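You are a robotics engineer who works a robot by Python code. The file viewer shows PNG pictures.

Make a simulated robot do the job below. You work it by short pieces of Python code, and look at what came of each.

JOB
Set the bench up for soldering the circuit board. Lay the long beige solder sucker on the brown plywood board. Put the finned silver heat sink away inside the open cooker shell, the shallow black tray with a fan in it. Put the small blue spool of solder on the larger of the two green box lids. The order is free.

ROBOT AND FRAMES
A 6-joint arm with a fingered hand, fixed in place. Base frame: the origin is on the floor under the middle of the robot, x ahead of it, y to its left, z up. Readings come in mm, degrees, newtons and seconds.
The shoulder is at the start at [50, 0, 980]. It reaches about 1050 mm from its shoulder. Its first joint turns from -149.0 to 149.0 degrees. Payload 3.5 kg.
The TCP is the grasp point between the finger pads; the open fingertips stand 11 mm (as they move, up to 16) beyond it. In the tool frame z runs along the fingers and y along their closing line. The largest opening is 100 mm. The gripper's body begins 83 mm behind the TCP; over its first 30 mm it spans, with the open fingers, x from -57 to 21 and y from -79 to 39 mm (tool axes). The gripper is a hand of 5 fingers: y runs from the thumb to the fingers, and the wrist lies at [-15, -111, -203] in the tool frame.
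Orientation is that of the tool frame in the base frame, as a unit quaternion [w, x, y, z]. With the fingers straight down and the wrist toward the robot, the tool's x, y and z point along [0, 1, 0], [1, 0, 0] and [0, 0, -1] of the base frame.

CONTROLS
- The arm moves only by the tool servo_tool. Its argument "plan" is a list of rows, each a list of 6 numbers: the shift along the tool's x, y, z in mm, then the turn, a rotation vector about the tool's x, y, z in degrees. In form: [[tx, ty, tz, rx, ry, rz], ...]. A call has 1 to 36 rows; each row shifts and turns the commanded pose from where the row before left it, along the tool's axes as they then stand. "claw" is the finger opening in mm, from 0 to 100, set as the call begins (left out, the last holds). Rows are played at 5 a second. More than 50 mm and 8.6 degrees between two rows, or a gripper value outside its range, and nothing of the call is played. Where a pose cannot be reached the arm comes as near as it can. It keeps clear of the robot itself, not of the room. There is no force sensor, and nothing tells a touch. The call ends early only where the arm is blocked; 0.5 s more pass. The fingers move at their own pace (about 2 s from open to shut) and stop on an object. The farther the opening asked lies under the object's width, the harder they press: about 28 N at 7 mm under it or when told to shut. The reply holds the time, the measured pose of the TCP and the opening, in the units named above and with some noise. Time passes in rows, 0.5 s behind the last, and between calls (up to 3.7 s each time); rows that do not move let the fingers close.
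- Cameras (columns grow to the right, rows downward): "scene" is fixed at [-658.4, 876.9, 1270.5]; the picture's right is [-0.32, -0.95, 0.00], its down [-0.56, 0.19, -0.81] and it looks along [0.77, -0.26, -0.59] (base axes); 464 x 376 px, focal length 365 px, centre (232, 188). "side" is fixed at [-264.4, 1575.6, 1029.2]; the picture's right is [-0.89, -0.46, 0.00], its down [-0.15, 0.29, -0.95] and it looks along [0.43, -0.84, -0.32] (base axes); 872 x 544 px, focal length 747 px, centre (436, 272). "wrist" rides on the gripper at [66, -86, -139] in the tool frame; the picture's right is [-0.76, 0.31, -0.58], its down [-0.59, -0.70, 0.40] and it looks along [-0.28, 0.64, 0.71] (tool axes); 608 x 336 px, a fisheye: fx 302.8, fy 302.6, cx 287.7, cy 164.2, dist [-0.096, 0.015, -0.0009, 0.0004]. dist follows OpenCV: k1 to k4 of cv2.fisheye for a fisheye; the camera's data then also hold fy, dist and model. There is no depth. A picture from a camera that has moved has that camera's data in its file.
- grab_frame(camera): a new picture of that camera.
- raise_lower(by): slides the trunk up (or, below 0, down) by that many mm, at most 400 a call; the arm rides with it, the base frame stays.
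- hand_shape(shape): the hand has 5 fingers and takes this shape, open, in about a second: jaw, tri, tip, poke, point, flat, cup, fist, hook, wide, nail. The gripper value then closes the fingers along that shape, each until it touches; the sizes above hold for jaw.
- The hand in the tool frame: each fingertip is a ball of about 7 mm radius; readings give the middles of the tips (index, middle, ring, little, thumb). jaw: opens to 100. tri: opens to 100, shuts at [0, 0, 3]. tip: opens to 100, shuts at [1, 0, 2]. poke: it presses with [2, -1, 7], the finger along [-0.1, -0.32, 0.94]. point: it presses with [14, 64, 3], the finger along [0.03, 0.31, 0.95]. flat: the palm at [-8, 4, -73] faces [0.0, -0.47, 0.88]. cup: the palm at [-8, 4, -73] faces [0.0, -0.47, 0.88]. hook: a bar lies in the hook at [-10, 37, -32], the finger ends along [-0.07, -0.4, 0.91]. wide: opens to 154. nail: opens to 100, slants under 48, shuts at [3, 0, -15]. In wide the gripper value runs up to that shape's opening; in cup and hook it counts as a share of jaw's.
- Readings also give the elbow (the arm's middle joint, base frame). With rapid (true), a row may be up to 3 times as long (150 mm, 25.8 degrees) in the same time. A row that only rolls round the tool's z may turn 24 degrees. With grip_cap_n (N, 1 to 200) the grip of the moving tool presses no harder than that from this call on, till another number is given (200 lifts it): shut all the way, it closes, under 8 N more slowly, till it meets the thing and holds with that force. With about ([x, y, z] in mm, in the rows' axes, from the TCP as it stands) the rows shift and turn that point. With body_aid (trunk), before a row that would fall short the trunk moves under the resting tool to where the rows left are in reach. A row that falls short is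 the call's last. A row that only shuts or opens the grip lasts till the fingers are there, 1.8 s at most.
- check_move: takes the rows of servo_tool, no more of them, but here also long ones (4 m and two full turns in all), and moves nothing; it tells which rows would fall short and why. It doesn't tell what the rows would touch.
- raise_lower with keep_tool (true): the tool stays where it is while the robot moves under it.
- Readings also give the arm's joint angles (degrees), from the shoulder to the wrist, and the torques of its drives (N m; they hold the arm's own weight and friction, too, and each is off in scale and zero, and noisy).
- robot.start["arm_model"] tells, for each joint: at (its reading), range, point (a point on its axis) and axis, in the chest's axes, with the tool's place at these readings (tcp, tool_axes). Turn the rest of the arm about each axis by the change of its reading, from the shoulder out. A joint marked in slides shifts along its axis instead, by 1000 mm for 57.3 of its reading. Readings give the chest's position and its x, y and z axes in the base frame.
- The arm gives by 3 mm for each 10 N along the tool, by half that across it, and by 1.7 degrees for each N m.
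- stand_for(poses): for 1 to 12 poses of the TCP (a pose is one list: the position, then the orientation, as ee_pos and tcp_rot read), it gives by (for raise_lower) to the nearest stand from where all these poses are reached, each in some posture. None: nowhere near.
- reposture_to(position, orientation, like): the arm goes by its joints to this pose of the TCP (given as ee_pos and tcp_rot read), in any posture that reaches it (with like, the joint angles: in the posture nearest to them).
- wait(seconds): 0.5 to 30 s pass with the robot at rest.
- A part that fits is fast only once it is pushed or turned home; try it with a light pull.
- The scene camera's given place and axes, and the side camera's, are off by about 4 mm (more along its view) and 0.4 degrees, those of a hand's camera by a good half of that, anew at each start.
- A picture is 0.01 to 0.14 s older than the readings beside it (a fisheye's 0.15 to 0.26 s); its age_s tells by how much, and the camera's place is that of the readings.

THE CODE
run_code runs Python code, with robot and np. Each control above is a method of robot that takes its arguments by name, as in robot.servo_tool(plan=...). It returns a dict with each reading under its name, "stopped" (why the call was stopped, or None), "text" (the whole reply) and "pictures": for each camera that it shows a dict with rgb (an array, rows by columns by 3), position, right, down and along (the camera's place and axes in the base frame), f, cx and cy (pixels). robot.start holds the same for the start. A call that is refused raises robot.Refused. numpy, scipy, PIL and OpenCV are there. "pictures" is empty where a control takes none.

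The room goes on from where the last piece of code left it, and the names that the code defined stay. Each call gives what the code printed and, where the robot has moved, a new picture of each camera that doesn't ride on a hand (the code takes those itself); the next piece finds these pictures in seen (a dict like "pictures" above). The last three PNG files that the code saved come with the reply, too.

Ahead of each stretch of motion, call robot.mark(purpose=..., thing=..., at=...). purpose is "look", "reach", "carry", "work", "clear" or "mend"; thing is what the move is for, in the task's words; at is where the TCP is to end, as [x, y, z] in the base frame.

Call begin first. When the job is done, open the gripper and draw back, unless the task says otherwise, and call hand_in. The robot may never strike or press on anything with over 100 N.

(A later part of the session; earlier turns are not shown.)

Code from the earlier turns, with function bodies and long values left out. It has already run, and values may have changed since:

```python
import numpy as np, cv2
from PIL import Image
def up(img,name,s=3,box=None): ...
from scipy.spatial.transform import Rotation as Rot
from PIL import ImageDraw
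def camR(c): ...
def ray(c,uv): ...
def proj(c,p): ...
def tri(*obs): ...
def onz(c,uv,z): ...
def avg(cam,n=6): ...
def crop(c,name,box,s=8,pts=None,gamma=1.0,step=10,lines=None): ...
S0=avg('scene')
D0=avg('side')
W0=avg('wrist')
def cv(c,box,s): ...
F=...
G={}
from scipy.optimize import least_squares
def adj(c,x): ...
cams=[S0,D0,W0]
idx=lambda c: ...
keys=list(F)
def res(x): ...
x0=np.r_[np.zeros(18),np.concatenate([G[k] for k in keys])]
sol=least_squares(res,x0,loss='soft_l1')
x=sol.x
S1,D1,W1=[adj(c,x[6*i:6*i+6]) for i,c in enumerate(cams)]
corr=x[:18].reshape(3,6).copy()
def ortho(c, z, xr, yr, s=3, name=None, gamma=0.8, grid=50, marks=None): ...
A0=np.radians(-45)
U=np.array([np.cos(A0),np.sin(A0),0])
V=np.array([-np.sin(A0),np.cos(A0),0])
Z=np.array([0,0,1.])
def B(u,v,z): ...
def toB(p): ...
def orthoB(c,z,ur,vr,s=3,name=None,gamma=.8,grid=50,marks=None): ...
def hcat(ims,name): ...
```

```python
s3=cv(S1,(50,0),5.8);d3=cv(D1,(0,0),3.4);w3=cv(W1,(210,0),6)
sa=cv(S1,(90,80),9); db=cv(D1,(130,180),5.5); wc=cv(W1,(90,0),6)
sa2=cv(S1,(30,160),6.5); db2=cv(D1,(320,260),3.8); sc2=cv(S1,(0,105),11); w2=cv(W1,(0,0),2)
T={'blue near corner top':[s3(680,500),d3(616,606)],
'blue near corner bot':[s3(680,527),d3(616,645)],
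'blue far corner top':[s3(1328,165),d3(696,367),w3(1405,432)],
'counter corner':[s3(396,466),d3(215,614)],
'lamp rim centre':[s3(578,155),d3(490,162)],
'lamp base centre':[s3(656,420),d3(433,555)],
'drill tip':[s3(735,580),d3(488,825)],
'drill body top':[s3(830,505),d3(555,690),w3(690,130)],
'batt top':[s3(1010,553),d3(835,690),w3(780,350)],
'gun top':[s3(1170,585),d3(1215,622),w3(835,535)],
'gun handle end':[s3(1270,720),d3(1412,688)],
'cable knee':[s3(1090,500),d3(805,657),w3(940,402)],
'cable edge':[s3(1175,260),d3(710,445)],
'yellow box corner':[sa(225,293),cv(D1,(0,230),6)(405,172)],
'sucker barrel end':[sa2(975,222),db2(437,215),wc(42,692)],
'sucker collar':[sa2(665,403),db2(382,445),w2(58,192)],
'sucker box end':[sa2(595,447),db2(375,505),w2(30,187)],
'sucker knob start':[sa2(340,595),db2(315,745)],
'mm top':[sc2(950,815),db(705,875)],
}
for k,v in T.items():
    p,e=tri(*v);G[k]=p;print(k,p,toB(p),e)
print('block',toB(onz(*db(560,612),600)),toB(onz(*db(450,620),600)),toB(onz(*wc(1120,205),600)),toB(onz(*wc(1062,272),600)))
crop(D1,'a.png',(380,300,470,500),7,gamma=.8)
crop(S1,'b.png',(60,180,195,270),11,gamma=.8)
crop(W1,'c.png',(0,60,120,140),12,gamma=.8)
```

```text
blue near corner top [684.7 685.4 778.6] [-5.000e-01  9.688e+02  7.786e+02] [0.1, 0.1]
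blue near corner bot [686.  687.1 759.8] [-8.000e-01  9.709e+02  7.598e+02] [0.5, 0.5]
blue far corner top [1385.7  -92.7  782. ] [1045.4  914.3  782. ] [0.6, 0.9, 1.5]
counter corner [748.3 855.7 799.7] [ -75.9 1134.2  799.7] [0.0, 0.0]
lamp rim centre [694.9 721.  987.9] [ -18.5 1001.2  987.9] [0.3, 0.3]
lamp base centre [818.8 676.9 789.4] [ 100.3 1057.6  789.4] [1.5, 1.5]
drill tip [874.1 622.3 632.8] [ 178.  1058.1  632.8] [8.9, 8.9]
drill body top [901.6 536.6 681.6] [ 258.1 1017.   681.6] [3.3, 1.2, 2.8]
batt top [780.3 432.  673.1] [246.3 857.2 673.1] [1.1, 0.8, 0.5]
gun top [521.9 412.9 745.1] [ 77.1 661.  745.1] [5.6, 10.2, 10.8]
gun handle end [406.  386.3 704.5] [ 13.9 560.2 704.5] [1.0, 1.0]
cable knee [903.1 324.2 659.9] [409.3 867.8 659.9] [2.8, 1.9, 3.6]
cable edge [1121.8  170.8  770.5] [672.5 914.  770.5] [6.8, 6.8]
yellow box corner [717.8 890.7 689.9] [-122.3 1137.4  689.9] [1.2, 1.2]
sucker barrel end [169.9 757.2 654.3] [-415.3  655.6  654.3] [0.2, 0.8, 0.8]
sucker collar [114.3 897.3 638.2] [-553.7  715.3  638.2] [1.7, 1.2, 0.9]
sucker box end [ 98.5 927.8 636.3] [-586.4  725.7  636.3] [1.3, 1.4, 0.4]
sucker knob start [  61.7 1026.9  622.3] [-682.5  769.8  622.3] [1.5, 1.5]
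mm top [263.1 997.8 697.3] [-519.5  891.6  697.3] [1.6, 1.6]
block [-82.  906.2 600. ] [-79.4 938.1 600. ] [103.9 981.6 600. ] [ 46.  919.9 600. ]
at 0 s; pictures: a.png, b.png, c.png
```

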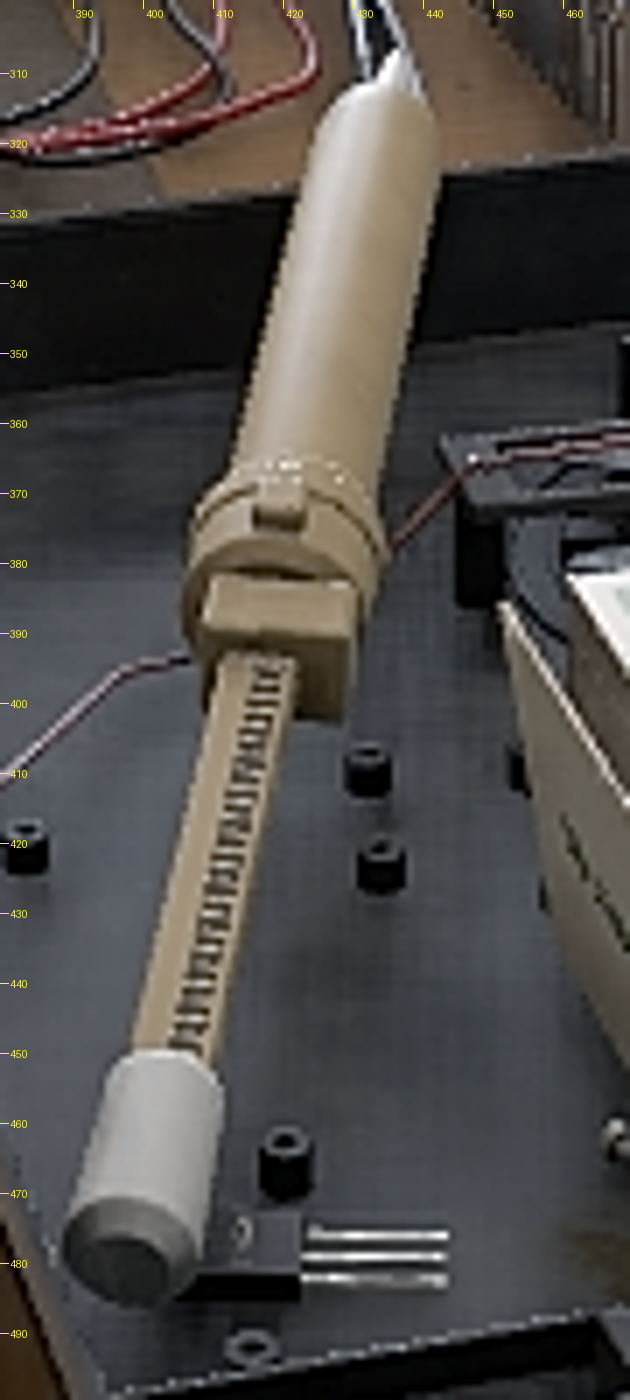

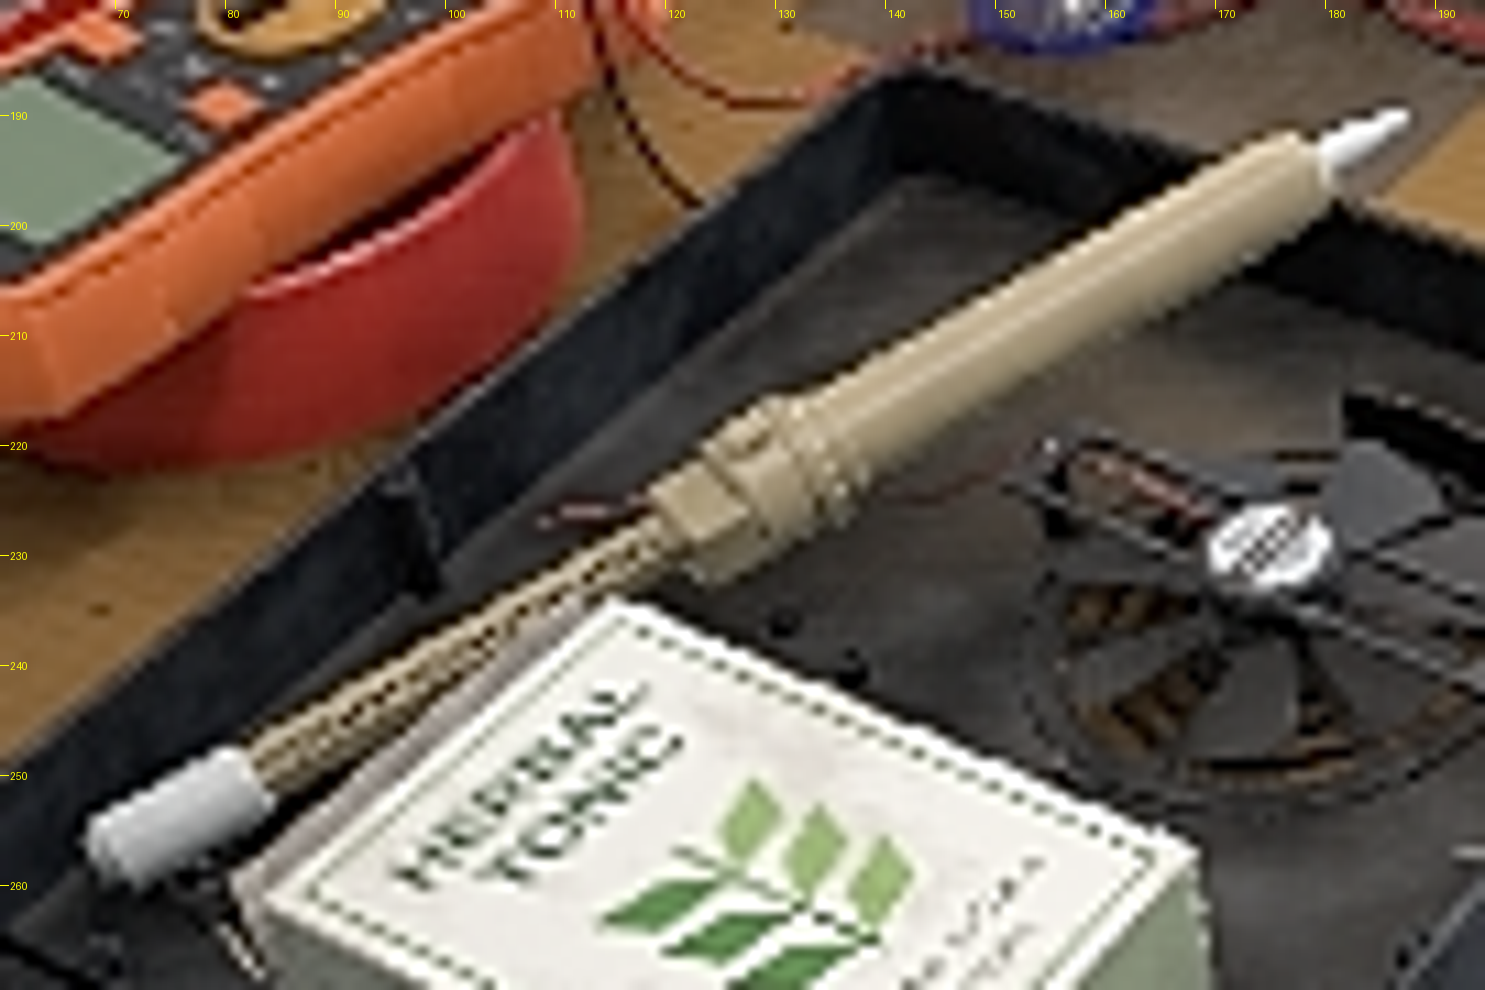

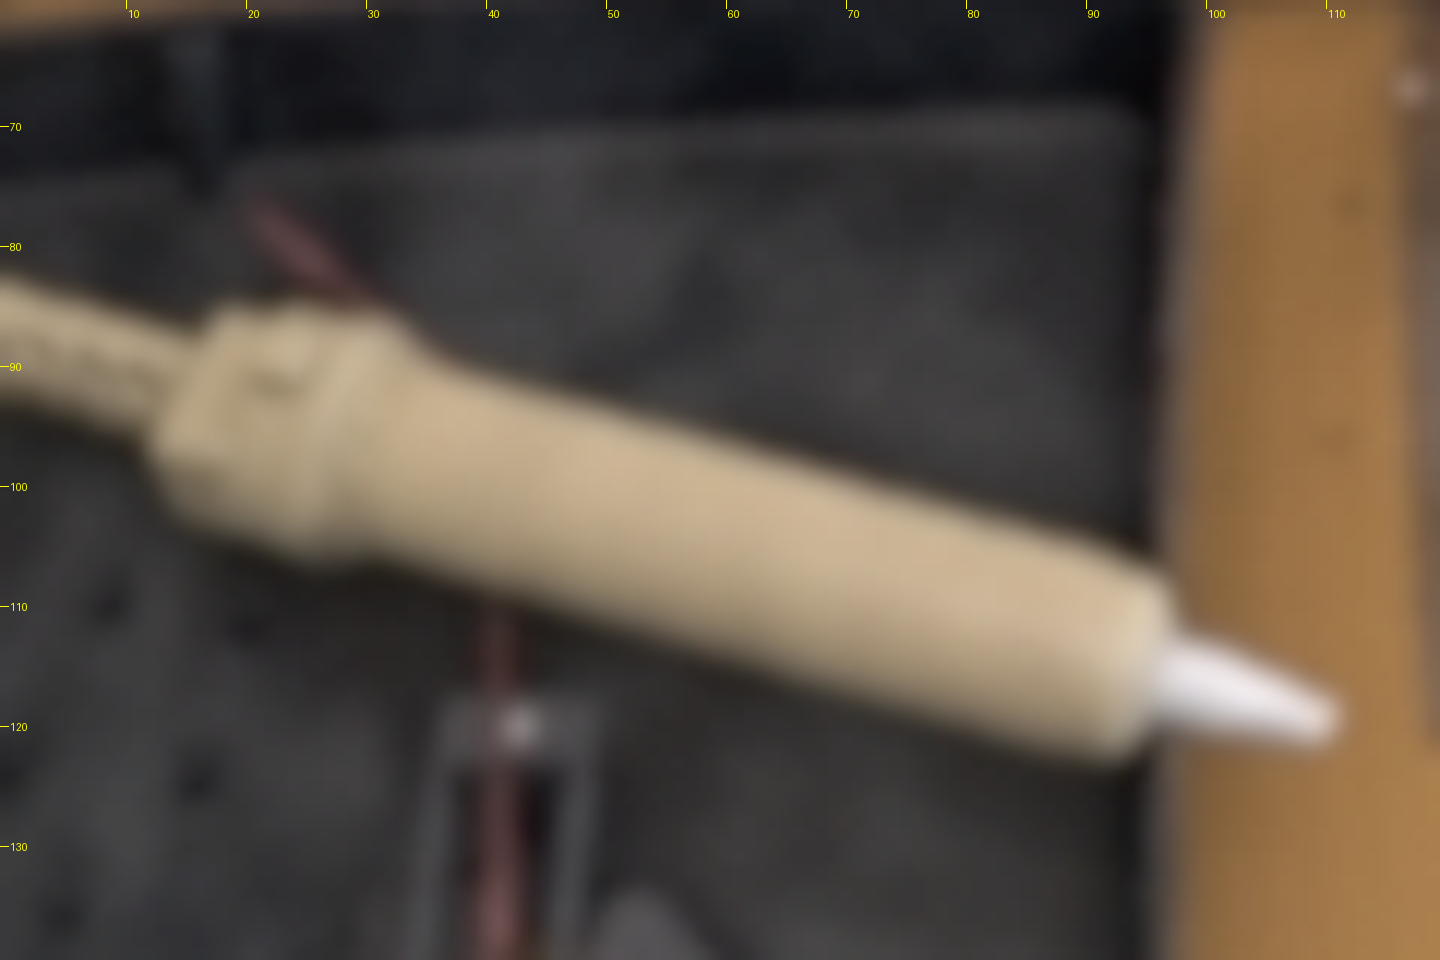

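```python
def q2R(q): return Rot.from_quat([q[1],q[2],q[3],q[0]]).as_matrix()
def R2q(R):
    q=Rot.from_matrix(R).as_quat();return [q[3],q[0],q[1],q[2]]
st=robot.start
p0=np.array(st['ee_pos']);R0=q2R(st['tcp_rot'])
print('cam in tool',np.round(R0.T@(W0['position']-p0),1),np.round(R0.T@camR(W0),4))
def tips(r): return np.array(r['ee_pos'])+np.array(r['fingertips'])@q2R(r['tcp_rot']).T
def ball(c,p,r):
    o=np.array(c['position']);d=(p-o)/np.linalg.norm(p-o);a=np.cross(d,[0.1,0.2,1]);a/=np.linalg.norm(a);b=np.cross(d,a)
    return [p+r*(a*np.cos(t)+b*np.sin(t)) for t in np.linspace(0,2*np.pi,17)]
tp=tips(st)
crop(W1,'a.png',(200,110,400,336),5,lines=[ball(W1,p,7) for p in tp],gamma=.7)
crop(D1,'b.png',(520,20,650,130),9,lines=[ball(D1,p,7) for p in tp],gamma=.6)
crop(S1,'c.png',(245,60,315,140),12,lines=[ball(S1,p,7) for p in tp],gamma=.6)
def toolR(ydeg,leanx=0,leany=0):
    # ydeg: direction of tool y in the bench frame (0=U, 90=V); leanx>0: wrist goes to thumb side; leany>0: wrist goes to +x side
    a=np.radians(ydeg);y=np.cos(a)*U+np.sin(a)*V;z=-Z;x=np.cross(y,z);R=np.array([x,y,z]).T
    return R@Rot.from_rotvec([0,-np.radians(leany),0]).as_matrix()@Rot.from_rotvec([-np.radians(leanx),0,0]).as_matrix()
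SH=np.array([50,0,980.])
for nm,p,R in [('pick',B(-505,693,648),toolR(66.6)),('place',B(-36,908,728),toolR(35,0,-8)),('place5',B(-36,908,728),toolR(35,5,-8)),('hs',B(-282,548,628),toolR(90)),('hs2',B(-485,725,632),toolR(90)),('spool',B(-330,803,620),toolR(90,0,15)),('lid',B(-225,745,712),toolR(90,0,15))]:
    w=p+R@np.array([-15,-111,-203.]);print(nm,toB(w),round(np.linalg.norm(w-SH)),robot.stand_for(poses=[list(p)+R2q(R)])['text'])
print(toB(onz(*db2(472,388),627)),tri(db2(487,400),cv(W1,(0,60),12)(517,722),cv(S1,(60,180),11)(1050,445)))
```

```text
cam in tool [  64.4  -83.6 -139.3] [[-0.756  -0.59   -0.2834]
 [ 0.3061 -0.7015  0.6436]
 [-0.5785  0.3999  0.7109]]
pick [-535.3  585.2  851. ] 803 by: None
place [-102.2  809.   926.9] 788 by: None
place5 [-117.2  800.3  916.6] 783 by: None
hs [-267.  437.  831.] 524 by: 0.0
hs2 [-470.  614.  835.] 782 by: -100.0
spool [-368.1  692.   820. ] 787 by: -100.0
lid [-263.1  634.   912. ] 672 by: 0.0
[-499.1  668.9  627. ] (array([107.6, 839.4, 631.1]), [0.3, 0.3, 0.4])
at 0 s; pictures: scene, side, a.png, b.png, c.png
```

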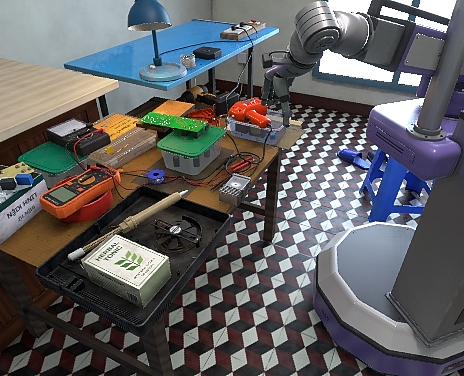

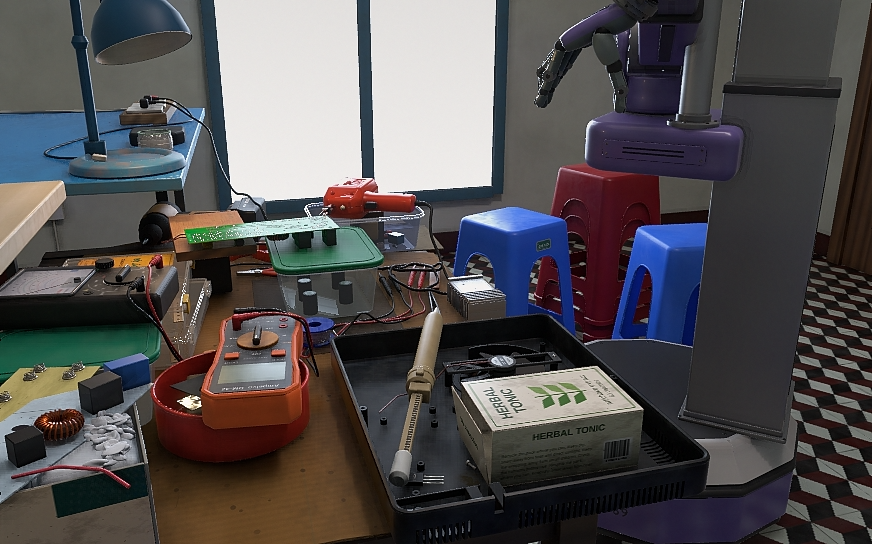

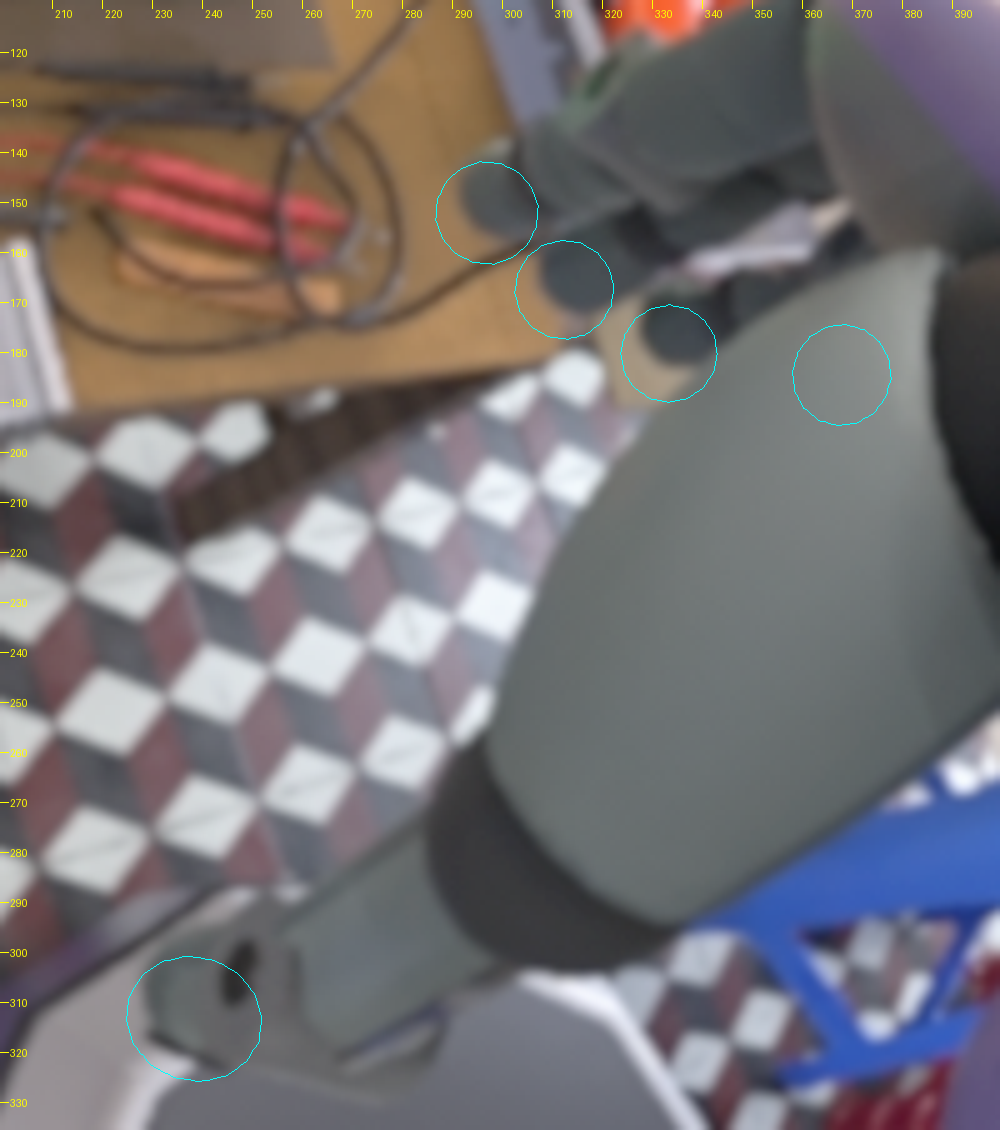

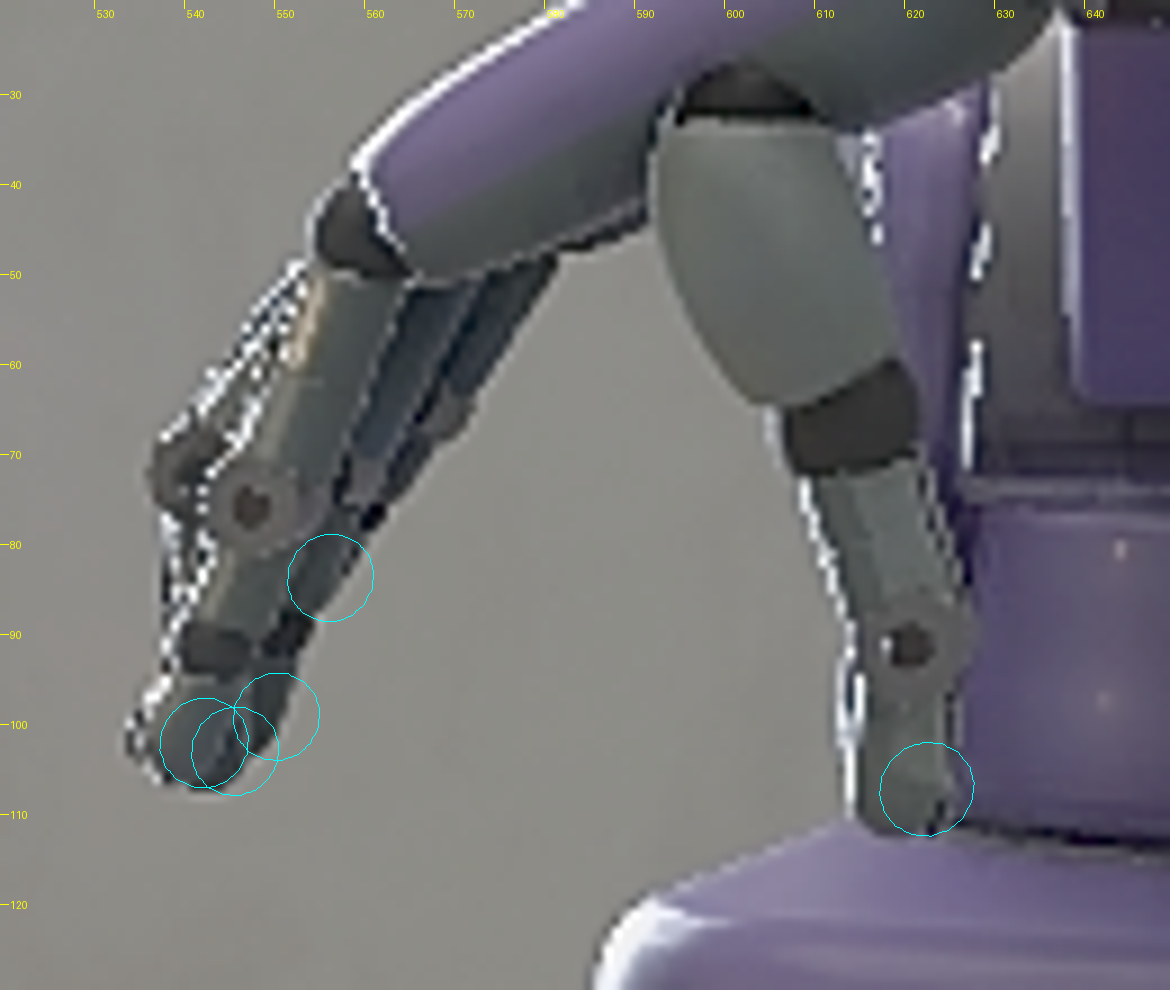

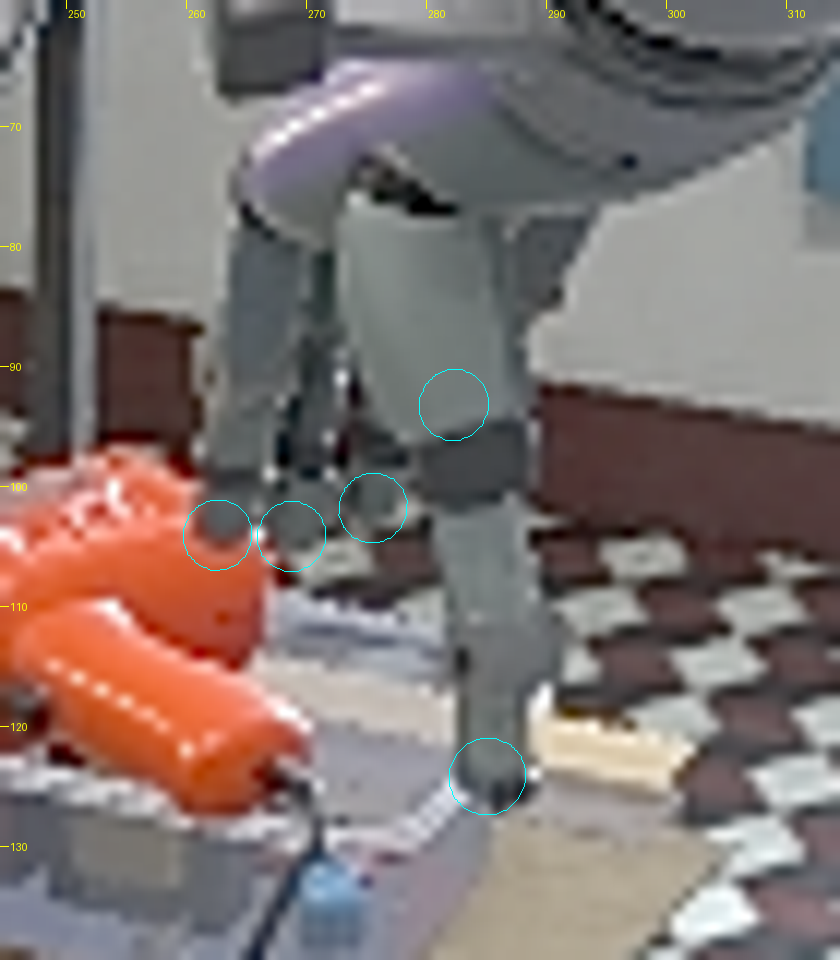

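```python
cmdp=np.array([55.5,534.3,917.7]);cmdR=np.array([[0,1,0],[1,0,0],[0,0,-1.]])
def row(pa,Ra,pb,Rb): return list(map(float,np.r_[Ra.T@(pb-pa),np.degrees(Rot.from_matrix(Ra.T@Rb).as_rotvec())]))
def wr(p,R): return p+R@np.array([-15,-111,-203.])
for nm,p,yd in [('pick',B(-505,693,648),66.6),('place',B(-36,908,728),35)]:
  for lx,ly in [(0,0),(10,0),(20,0),(0,-5),(10,-5),(15,-5),(0,-10),(10,-10),(10,-15),(20,-15)]:
    R=toolR(yd,lx,ly);w=wr(p,R)
    c=robot.check_move(plan=[row(cmdp,cmdR,p,R)])
    print(nm,lx,ly,'d',round(np.linalg.norm(w-SH)),'h',round(np.linalg.norm((w-SH)[:2])),round(w[2]),'|',c['text'][:330],'|',robot.stand_for(poses=[list(p)+R2q(R)])['text'])
```

```text
pick 0 0 d 803 h 792 851 | every row is in reach
fingertips at the last pose, as now bent (base frame): [[181.0, 872.0, 647.0], [189.0, 857.0, 643.0], [196.0, 842.0, 647.0], [197.0, 826.0, 668.0], [78.0, 825.0, 644.0]] | by: None
pick 10 0 d 796 h 781 829 | every row is in reach
fingertips at the last pose, as now bent (base frame): [[180.0, 872.0, 657.0], [189.0, 857.0, 653.0], [195.0, 841.0, 657.0], [193.0, 824.0, 677.0], [80.0, 826.0, 634.0]] | by: None
pick 20 0 d 793 h 773 801 | every row is in reach
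fingertips at the last pose, as now bent (base frame): [[178.0, 871.0, 666.0], [187.0, 857.0, 663.0], [192.0, 840.0, 667.0], [188.0, 822.0, 685.0], [83.0, 827.0, 625.0]] | by: -200.0
pick 0 -5 d 787 h 776 849 | every row is in reach
fingertips at the last pose, as now bent (base frame): [[181.0, 872.0, 648.0], [189.0, 858.0, 642.0], [196.0, 842.0, 645.0], [198.0, 825.0, 664.0], [78.0, 825.0, 644.0]] | by: None
pick 10 -5 d 782 h 766 827 | every row is in reach
fingertips at the last pose, as now bent (base frame): [[181.0, 871.0, 657.0], [189.0, 857.0, 652.0], [195.0, 841.0, 655.0], [194.0, 822.0, 673.0], [79.0, 827.0, 634.0]] | by: -100.0
pick 15 -5 d 781 h 763 813 | every row is in reach
fingertips at the last pose, as now bent (base frame): [[180.0, 871.0, 662.0], [189.0, 856.0, 657.0], [194.0, 840.0, 660.0], [192.0, 821.0, 677.0], [80.0, 828.0, 629.0]] | by: -100.0
pick 0 -10 d 772 h 760 845 | every row is in reach
fingertips at the last pose, as now bent (base frame): [[181.0, 872.0, 648.0], [189.0, 858.0, 641.0], [195.0, 842.0, 642.0], [199.0, 823.0, 661.0], [78.0, 826.0, 644.0]] | by: -100.0
pick 10 -10 d 768 h 752 823 | every row is in reach
fingertips at the last pose, as now bent (base frame): [[181.0, 870.0, 658.0], [190.0, 856.0, 651.0], [195.0, 840.0, 652.0], [195.0, 820.0, 669.0], [79.0, 828.0, 634.0]] | by: -100.0
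pick 10 -15 d 755 h 738 819 | every row is in reach
fingertips at the last pose, as now bent (base frame): [[181.0, 870.0, 658.0], [190.0, 856.0, 650.0], [195.0, 840.0, 650.0], [196.0, 819.0, 665.0], [78.0, 829.0, 635.0]] | by: -100.0
pick 20 -15 d 759 h 735 792 | every row is in reach
fingertips at the last pose, as now bent (base frame): [[180.0, 866.0, 667.0], [189.0, 853.0, 660.0], [194.0, 836.0, 659.0], [191.0, 815.0, 673.0], [80.0, 832.0, 625.0]] | by: -100.0
place 0 0 d 813 h 811 931 | every row is in reach
fingertips at the last pose, as now bent (base frame): [[671.0, 664.0, 727.0], [670.0, 646.0, 723.0], [667.0, 630.0, 727.0], [661.0, 616.0, 748.0], [559.0, 677.0, 724.0]] | by: None
place 10 0 d 801 h 798 909 | every row is in reach
fingertips at the last pose, as now bent (base frame): [[670.0, 664.0, 737.0], [670.0, 646.0, 733.0], [667.0, 630.0, 737.0], [656.0, 616.0, 757.0], [560.0, 677.0, 714.0]] | by: None
place 20 0 d 794 h 788 881 | every row is in reach
fingertips at the last pose, as now bent (base frame): [[668.0, 664.0, 746.0], [668.0, 647.0, 743.0], [664.0, 630.0, 747.0], [651.0, 617.0, 765.0], [563.0, 676.0, 705.0]] | by: None
place 0 -5 d 797 h 795 929 | every row is in reach
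fingertips at the last pose, as now bent (base frame): [[671.0, 664.0, 728.0], [670.0, 647.0, 722.0], [667.0, 630.0, 725.0], [661.0, 614.0, 744.0], [559.0, 677.0, 724.0]] | by: None
place 10 -5 d 787 h 784 907 | every row is in reach
fingertips at the last pose, as now bent (base frame): [[670.0, 663.0, 737.0], [670.0, 646.0, 732.0], [666.0, 629.0, 735.0], [656.0, 614.0, 753.0], [561.0, 678.0, 714.0]] | by: None
place 15 -5 d 784 h 779 893 | every row is in reach
fingertips at the last pose, as now bent (base frame): [[669.0, 663.0, 742.0], [669.0, 646.0, 737.0], [665.0, 629.0, 739.0], [653.0, 614.0, 757.0], [562.0, 678.0, 709.0]] | by: None
place 0 -10 d 781 h 780 925 | every row is in reach
fingertips at the last pose, as now bent (base frame): [[671.0, 663.0, 728.0], [670.0, 647.0, 721.0], [667.0, 630.0, 722.0], [660.0, 613.0, 740.0], [559.0, 678.0, 724.0]] | by: None
place 10 -10 d 773 h 769 903 | every row is in reach
fingertips at the last pose, as now bent (base frame): [[670.0, 662.0, 738.0], [670.0, 646.0, 731.0], [666.0, 629.0, 732.0], [656.0, 612.0, 749.0], [561.0, 679.0, 714.0]] | by: 0.0
place 10 -15 d 760 h 756 899 | every row is in reach
fingertips at the last pose, as now bent (base frame): [[670.0, 661.0, 738.0], [670.0, 645.0, 730.0], [666.0, 628.0, 730.0], [655.0, 610.0, 745.0], [561.0, 680.0, 715.0]] | by: 0.0
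place 20 -15 d 759 h 751 872 | every row is in reach
fingertips at the last pose, as now bent (base frame): [[667.0, 659.0, 747.0], [668.0, 643.0, 740.0], [663.0, 626.0, 739.0], [649.0, 609.0, 753.0], [564.0, 682.0, 705.0]] | by: -100.0
at 0 s; pictures: scene, side
```

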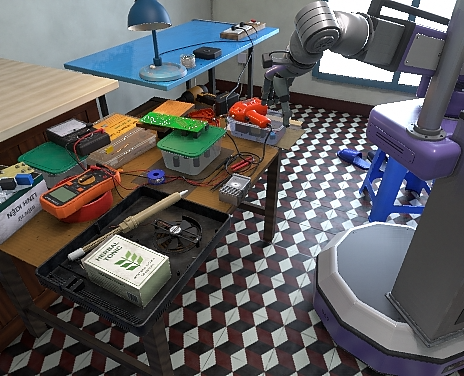

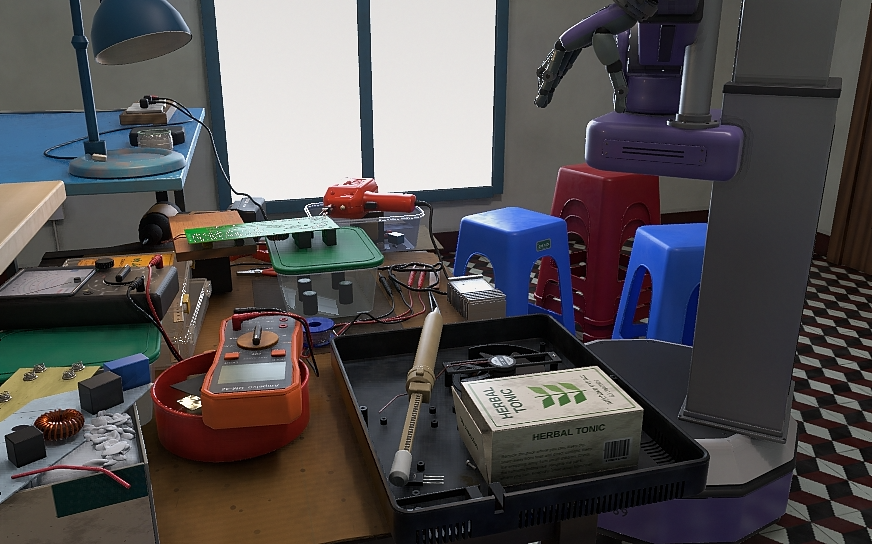

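```python
from scipy.spatial.transform import Slerp
from scipy.ndimage import gaussian_filter1d
def mkpath(wps,vmax=42,wmax=6.5,blend=30,nmin=3,start=None):
    ps=[cmdp if start is None else start[0]]+[np.array(w[0],float) for w in wps];Rs=[cmdR if start is None else start[1]]+[w[1] for w in wps]
    L=[max(np.linalg.norm(b-a),np.degrees(Rot.from_matrix(Ra.T@Rb).magnitude())*vmax/wmax,1e-3) for a,b,Ra,Rb in zip(ps,ps[1:],Rs,Rs[1:])]
    s=np.r_[0,np.cumsum(L)];N=1000;ss=np.linspace(0,s[-1],N)
    Pp=np.array([np.interp(ss,s,np.array(ps)[:,i]) for i in range(3)]).T
    rv=np.array([Rot.from_matrix(Rs[0].T@R).as_rotvec() for R in Rs]);Rv=np.array([np.interp(ss,s,rv[:,i]) for i in range(3)]).T
    X=np.c_[Pp,Rv]
    if len(wps)>1:
        sg=blend/2/(s[-1]/N);m=N-1
        Xe=np.r_[2*X[0]-X[m:0:-1],X,2*X[-1]-X[-2::-1]];X=gaussian_filter1d(Xe,sg,axis=0)[m:m+N]
    n=nmin
    while True:
        t=(np.arange(n)+.5)/n;ramp=min(.5,3.0/n);v=np.sin(np.pi/2*np.clip(np.minimum(t/(ramp*.8),(1-t)/(ramp*1.15)),0,1))
        if s[-1]*v.max()/v.sum()<=vmax: break
        n+=1
    q=np.cumsum(v)/v.sum()*s[-1]
    Y=np.array([np.interp(q,ss,X[:,i]) for i in range(6)]).T
    return [(y[:3],Rs[0]@Rot.from_rotvec(y[3:]).as_matrix()) for y in Y]
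def rows_of(poses):
    out=[];a,Ra=cmdp,cmdR
    for p,R in poses: out.append(row(a,Ra,p,R));a,Ra=p,R
    return out
def show(r):
    p=np.array(r['ee_pos']);R=q2R(r['tcp_rot'])
    print('stopped',r['stopped'],'t',r['clock'],'B',toB(p),'err',np.round(toB(p-cmdp),1),'rot err',np.round(np.degrees(Rot.from_matrix(cmdR.T@R).as_rotvec()),1),'w',r['gripper_width'])
    print(' tips',r['fingertips']);print(' j',r['joint angles'],'tq',r['joint torques'],'chest',r['chest position'])
def play(poses,**kw):
    global cmdp,cmdR,last
    rows=rows_of(poses)
    last=robot.servo_tool(plan=rows,**kw);cmdp,cmdR=poses[-1];show(last);return last
def go(wps,vmax=42,wmax=6.5,blend=30,nmin=3,**kw): return play(mkpath(wps,vmax,wmax,blend,nmin),**kw)
def wcam(n=4):
    c=avg('wrist',n);return c
tipP=G['sucker tip'];endP=G['sucker end'];dS=(endP-tipP)/np.linalg.norm(endP-tipP)
gp=tipP+125*dS;print(toB(gp),toB(dS*100))
Rg=toolR(66.7,0,0)
pre=gp+np.array([0,0,70.])
robot.mark(purpose='reach',thing='long beige solder sucker',at=[float(v) for v in gp])
r=robot.hand_shape(shape='tri');show(r)
r=go([(pre+np.array([0,-25,45.]),Rg),(pre,Rg)],blend=60,claw=50)
Wa=wcam();crop(Wa,'a.png',(0,0,608,336),2.4,gamma=.7,step=20,lines=[ball(Wa,p,7) for p in tips(r)]+[[tipP,endP]])
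```

```text
[-505.1  693.6  643.1] [-91.3  39.3 -10.7]
stopped None t 0.9 B [-340.6  416.   917.6] err [-2.1 -1.1 -0.1] rot err [-0.1 -0.1  0. ] w 99.8
 tips [[8.9, 55.9, 0.0], [-9.3, 57.1, 4.2], [-23.9, -15.4, -34.6], [-34.7, -13.7, -42.3], [0.0, -57.7, 2.7]]
 j [-101.6, 104.9, 0.0, 3.8, -38.6, -108.8, 90.0] tq [-1.33, 14.42, -1.84, 7.59, -0.54, 0.18, 0.11] chest [-1.4, 2.5, 979.3]
stopped None t 4.3 B [-505.7  693.2  712.5] err [-0.6 -0.4 -0.6] rot err [-0.1  0.1  0.1] w 49.9
 tips [[9.3, 31.6, 4.1], [-9.5, 31.8, 3.2], [-24.1, -16.6, -40.7], [-33.2, -16.3, -49.4], [0.1, -33.4, 3.0]]
 j [-91.0, 85.5, 0.0, 17.8, -35.8, -73.8, 76.0] tq [-1.4, 21.98, -1.99, -2.47, -0.48, 0.35, 0.14] chest [-1.0, 2.9, 979.1]
at 4 s; pictures: scene, side, a.png
```

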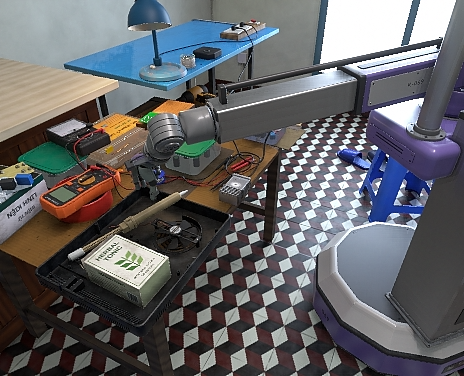

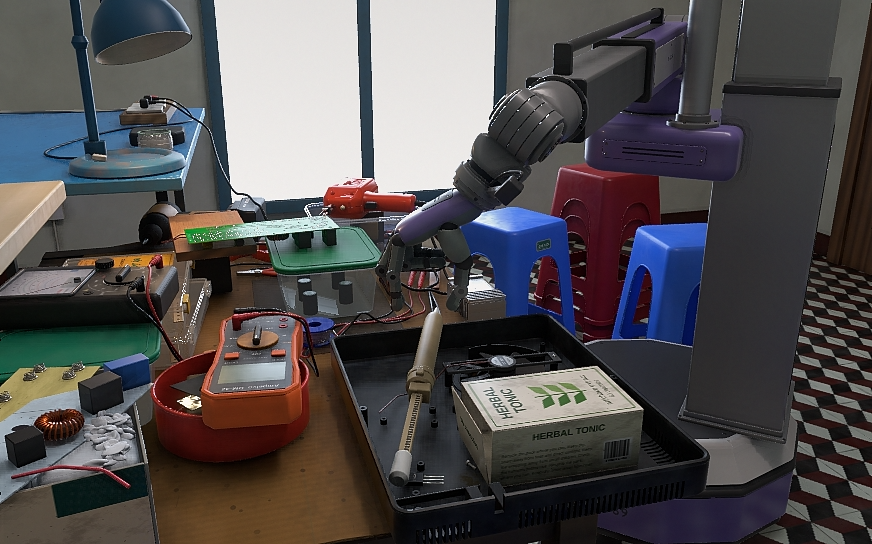

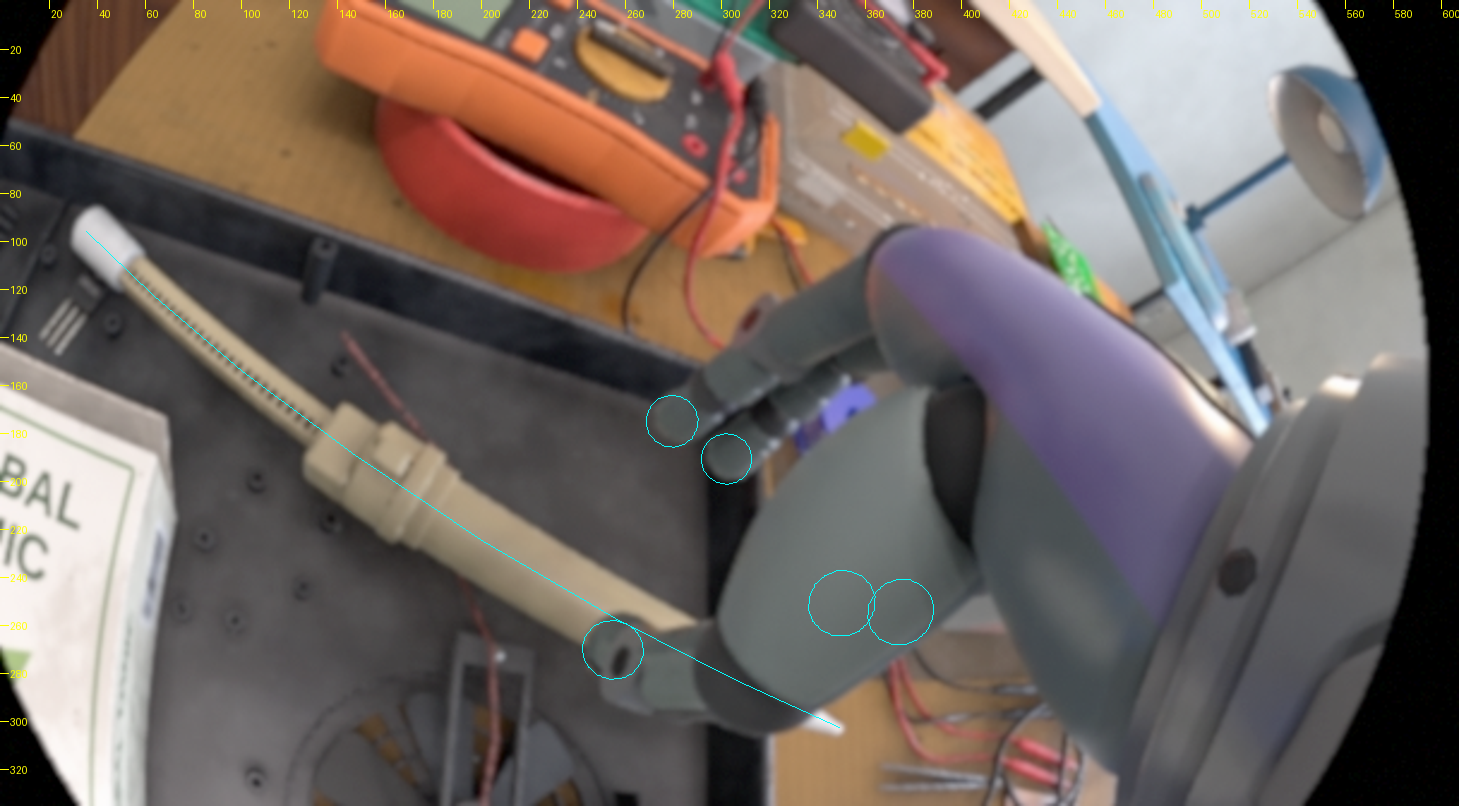

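```python
wa=cv(Wa,(0,0),2.4)
for k,v in {'screw':[db2(487,400),wa(500,656),cv(S1,(60,180),11)(1050,445)],'tip':[wa(842,729),db2(446,180),sa2(1027,200)],'button':[wa(393,452),db2(380,422)],'post1':[wa(340,367),db2(241,607)],'post2':[wa(256,480),db2(434,617)],'post3':[wa(331,520),db2(428,566)],'wire end':[wa(345,335),db2(224,578)],'brk corner':[wa(533,651),db2(468,389)],'brk corner2':[wa(458,633),db2(476,424)]}.items():
    p,e=tri(*v);print(k,toB(p),e)
def circ(u,v,r): return [(u+r*np.cos(t),v+r*np.sin(t)) for t in np.linspace(0,2*np.pi,25)]
mk=[]
for s_ in (115,):
    g=tipP+s_*dS
    for t in ([9.3,28.6,4],[-9.5,28.6,3],[0,-30.4,3]):
        q=toB(g+Rg@np.array(t));mk.append(circ(q[0],q[1],7))
hcat([orthoB(Wa,630,(-660,-400),(580,820),2.9,marks=mk,gamma=.6),orthoB(Wa,603,(-660,-400),(580,820),2.9,gamma=.6)],'a.png')
Dn=adj(avg('side',4),corr[1]);Sn=adj(avg('scene',4),corr[0])
crop(Dn,'b.png',(360,180,520,400),6,gamma=.6,lines=[ball(Dn,p,7) for p in tips(last)])
```

```text
screw [-517.5  669.1  631. ] [0.7, 0.8, 0.1]
tip [-390.6  643.8  655.9] [1.3, 0.4, 1.6]
button [-565.5  719.9  653.9] [0.8, 0.8]
post1 [-584.5  766.5  609.4] [0.5, 0.5]
post2 [-607.1  714.7  609.9] [0.5, 0.5]
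post3 [-577.   707.8  609.5] [0.0, 0.0]
wire end [-586.7  772.5  621.6] [0.3, 0.3]
brk corner [-505.4  672.   629.9] [0.3, 0.3]
brk corner2 [-531.2  675.9  629.5] [2.0, 2.0]
at 4 s; pictures: a.png, b.png
```

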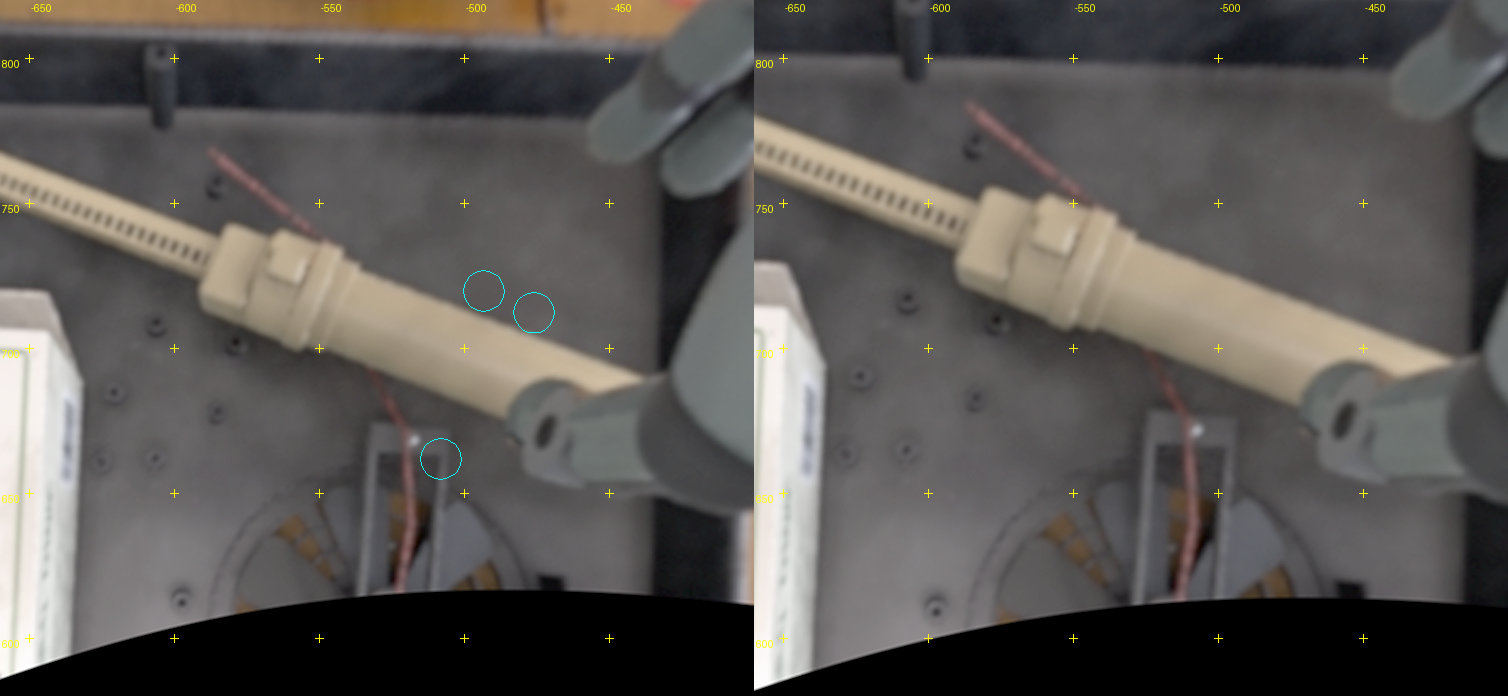

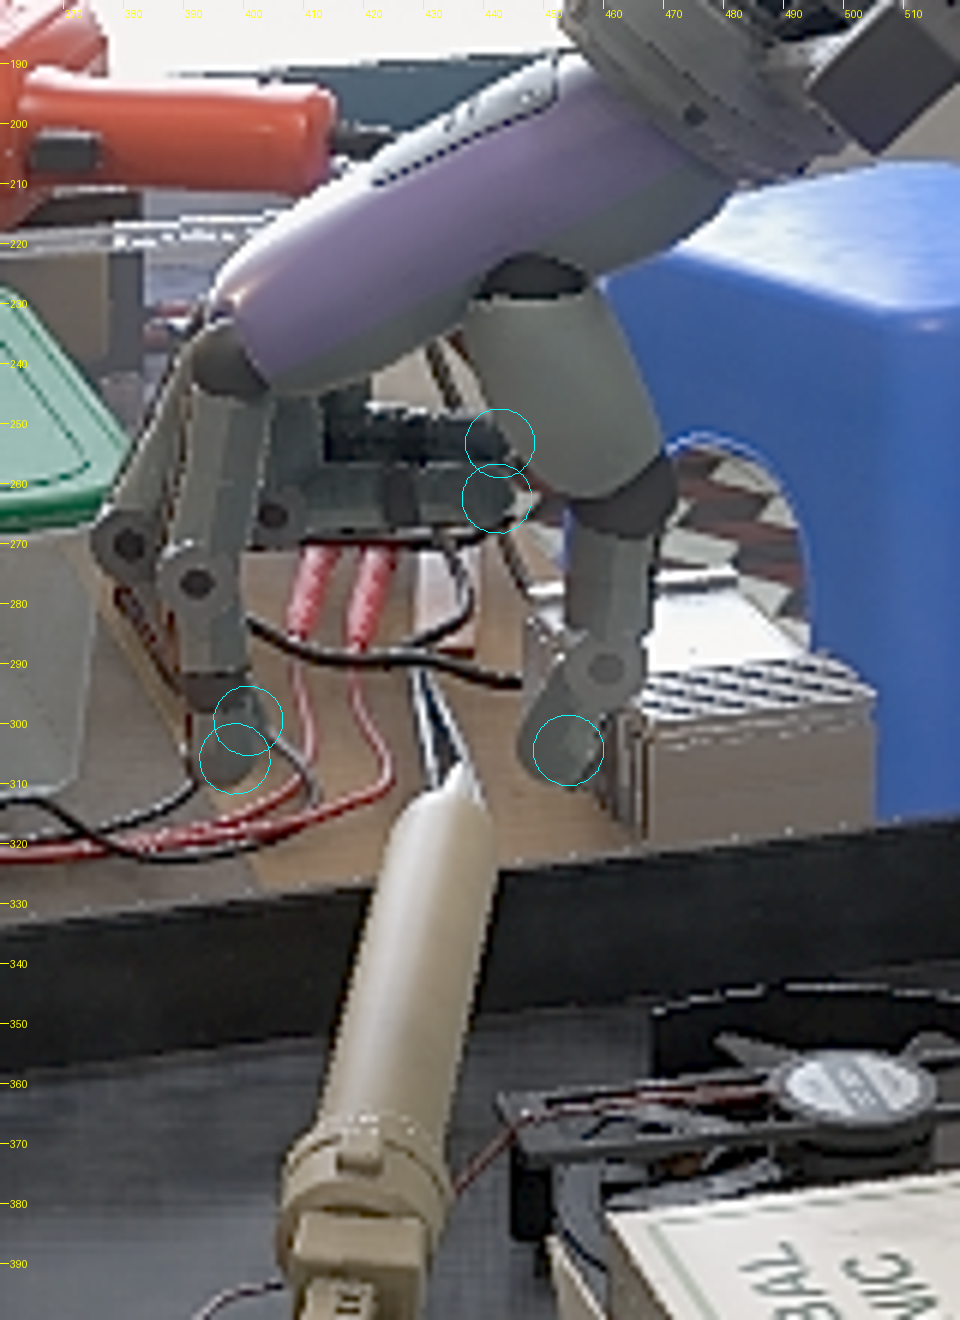

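```python
gp=tipP+121*dS+np.array([0,0,1.5])+Rg[:,1]*0.8
robot.mark(purpose='reach',thing='long beige solder sucker',at=[float(v) for v in gp])
r=go([(gp,Rg)],vmax=20)
r=robot.servo_tool(plan=[[0]*6],claw=18,grip_cap_n=22);last=r;show(r)
Wb=wcam();crop(Wb,'a.png',(0,0,608,336),2.4,gamma=.7,step=20,lines=[ball(Wb,p,7) for p in tips(r)]+[[tipP,endP]])
Dn=adj(avg('side',4),corr[1])
crop(Dn,'b.png',(360,250,520,500),5,gamma=.6,lines=[ball(Dn,p,7) for p in tips(last)]+[[tipP,endP]])
```

```text
stopped None t 5.9 B [-501.9  692.7  644.7] err [-0.8 -0.1 -0.4] rot err [-0.1  0.1 -0.2] w 49.9
 tips [[9.3, 31.6, 4.1], [-9.5, 31.8, 3.2], [-24.1, -16.6, -40.7], [-33.2, -16.3, -49.4], [0.1, -33.4, 3.0]]
 j [-90.8, 80.6, 0.0, 18.2, -36.7, -69.8, 78.9] tq [-1.31, 21.78, -2.1, -5.19, -0.46, 0.36, 0.11] chest [-1.0, 3.0, 979.1]
stopped None t 7.5 B [-501.8  692.7  644.6] err [-0.6 -0.1 -0.5] rot err [-0.2  0.1 -0.1] w 19.3
 tips [[9.6, 15.5, 4.2], [-8.5, 15.0, 3.0], [-23.1, -18.2, -44.9], [-31.8, -16.8, -55.6], [0.2, -18.0, 1.4]]
 j [-90.8, 80.6, 0.0, 18.2, -36.7, -69.8, 78.9] tq [-1.57, 22.52, -2.0, -5.34, -0.53, 0.43, 0.19] chest [-0.9, 3.0, 979.1]
at 7 s; pictures: scene, side, a.png, b.png
```

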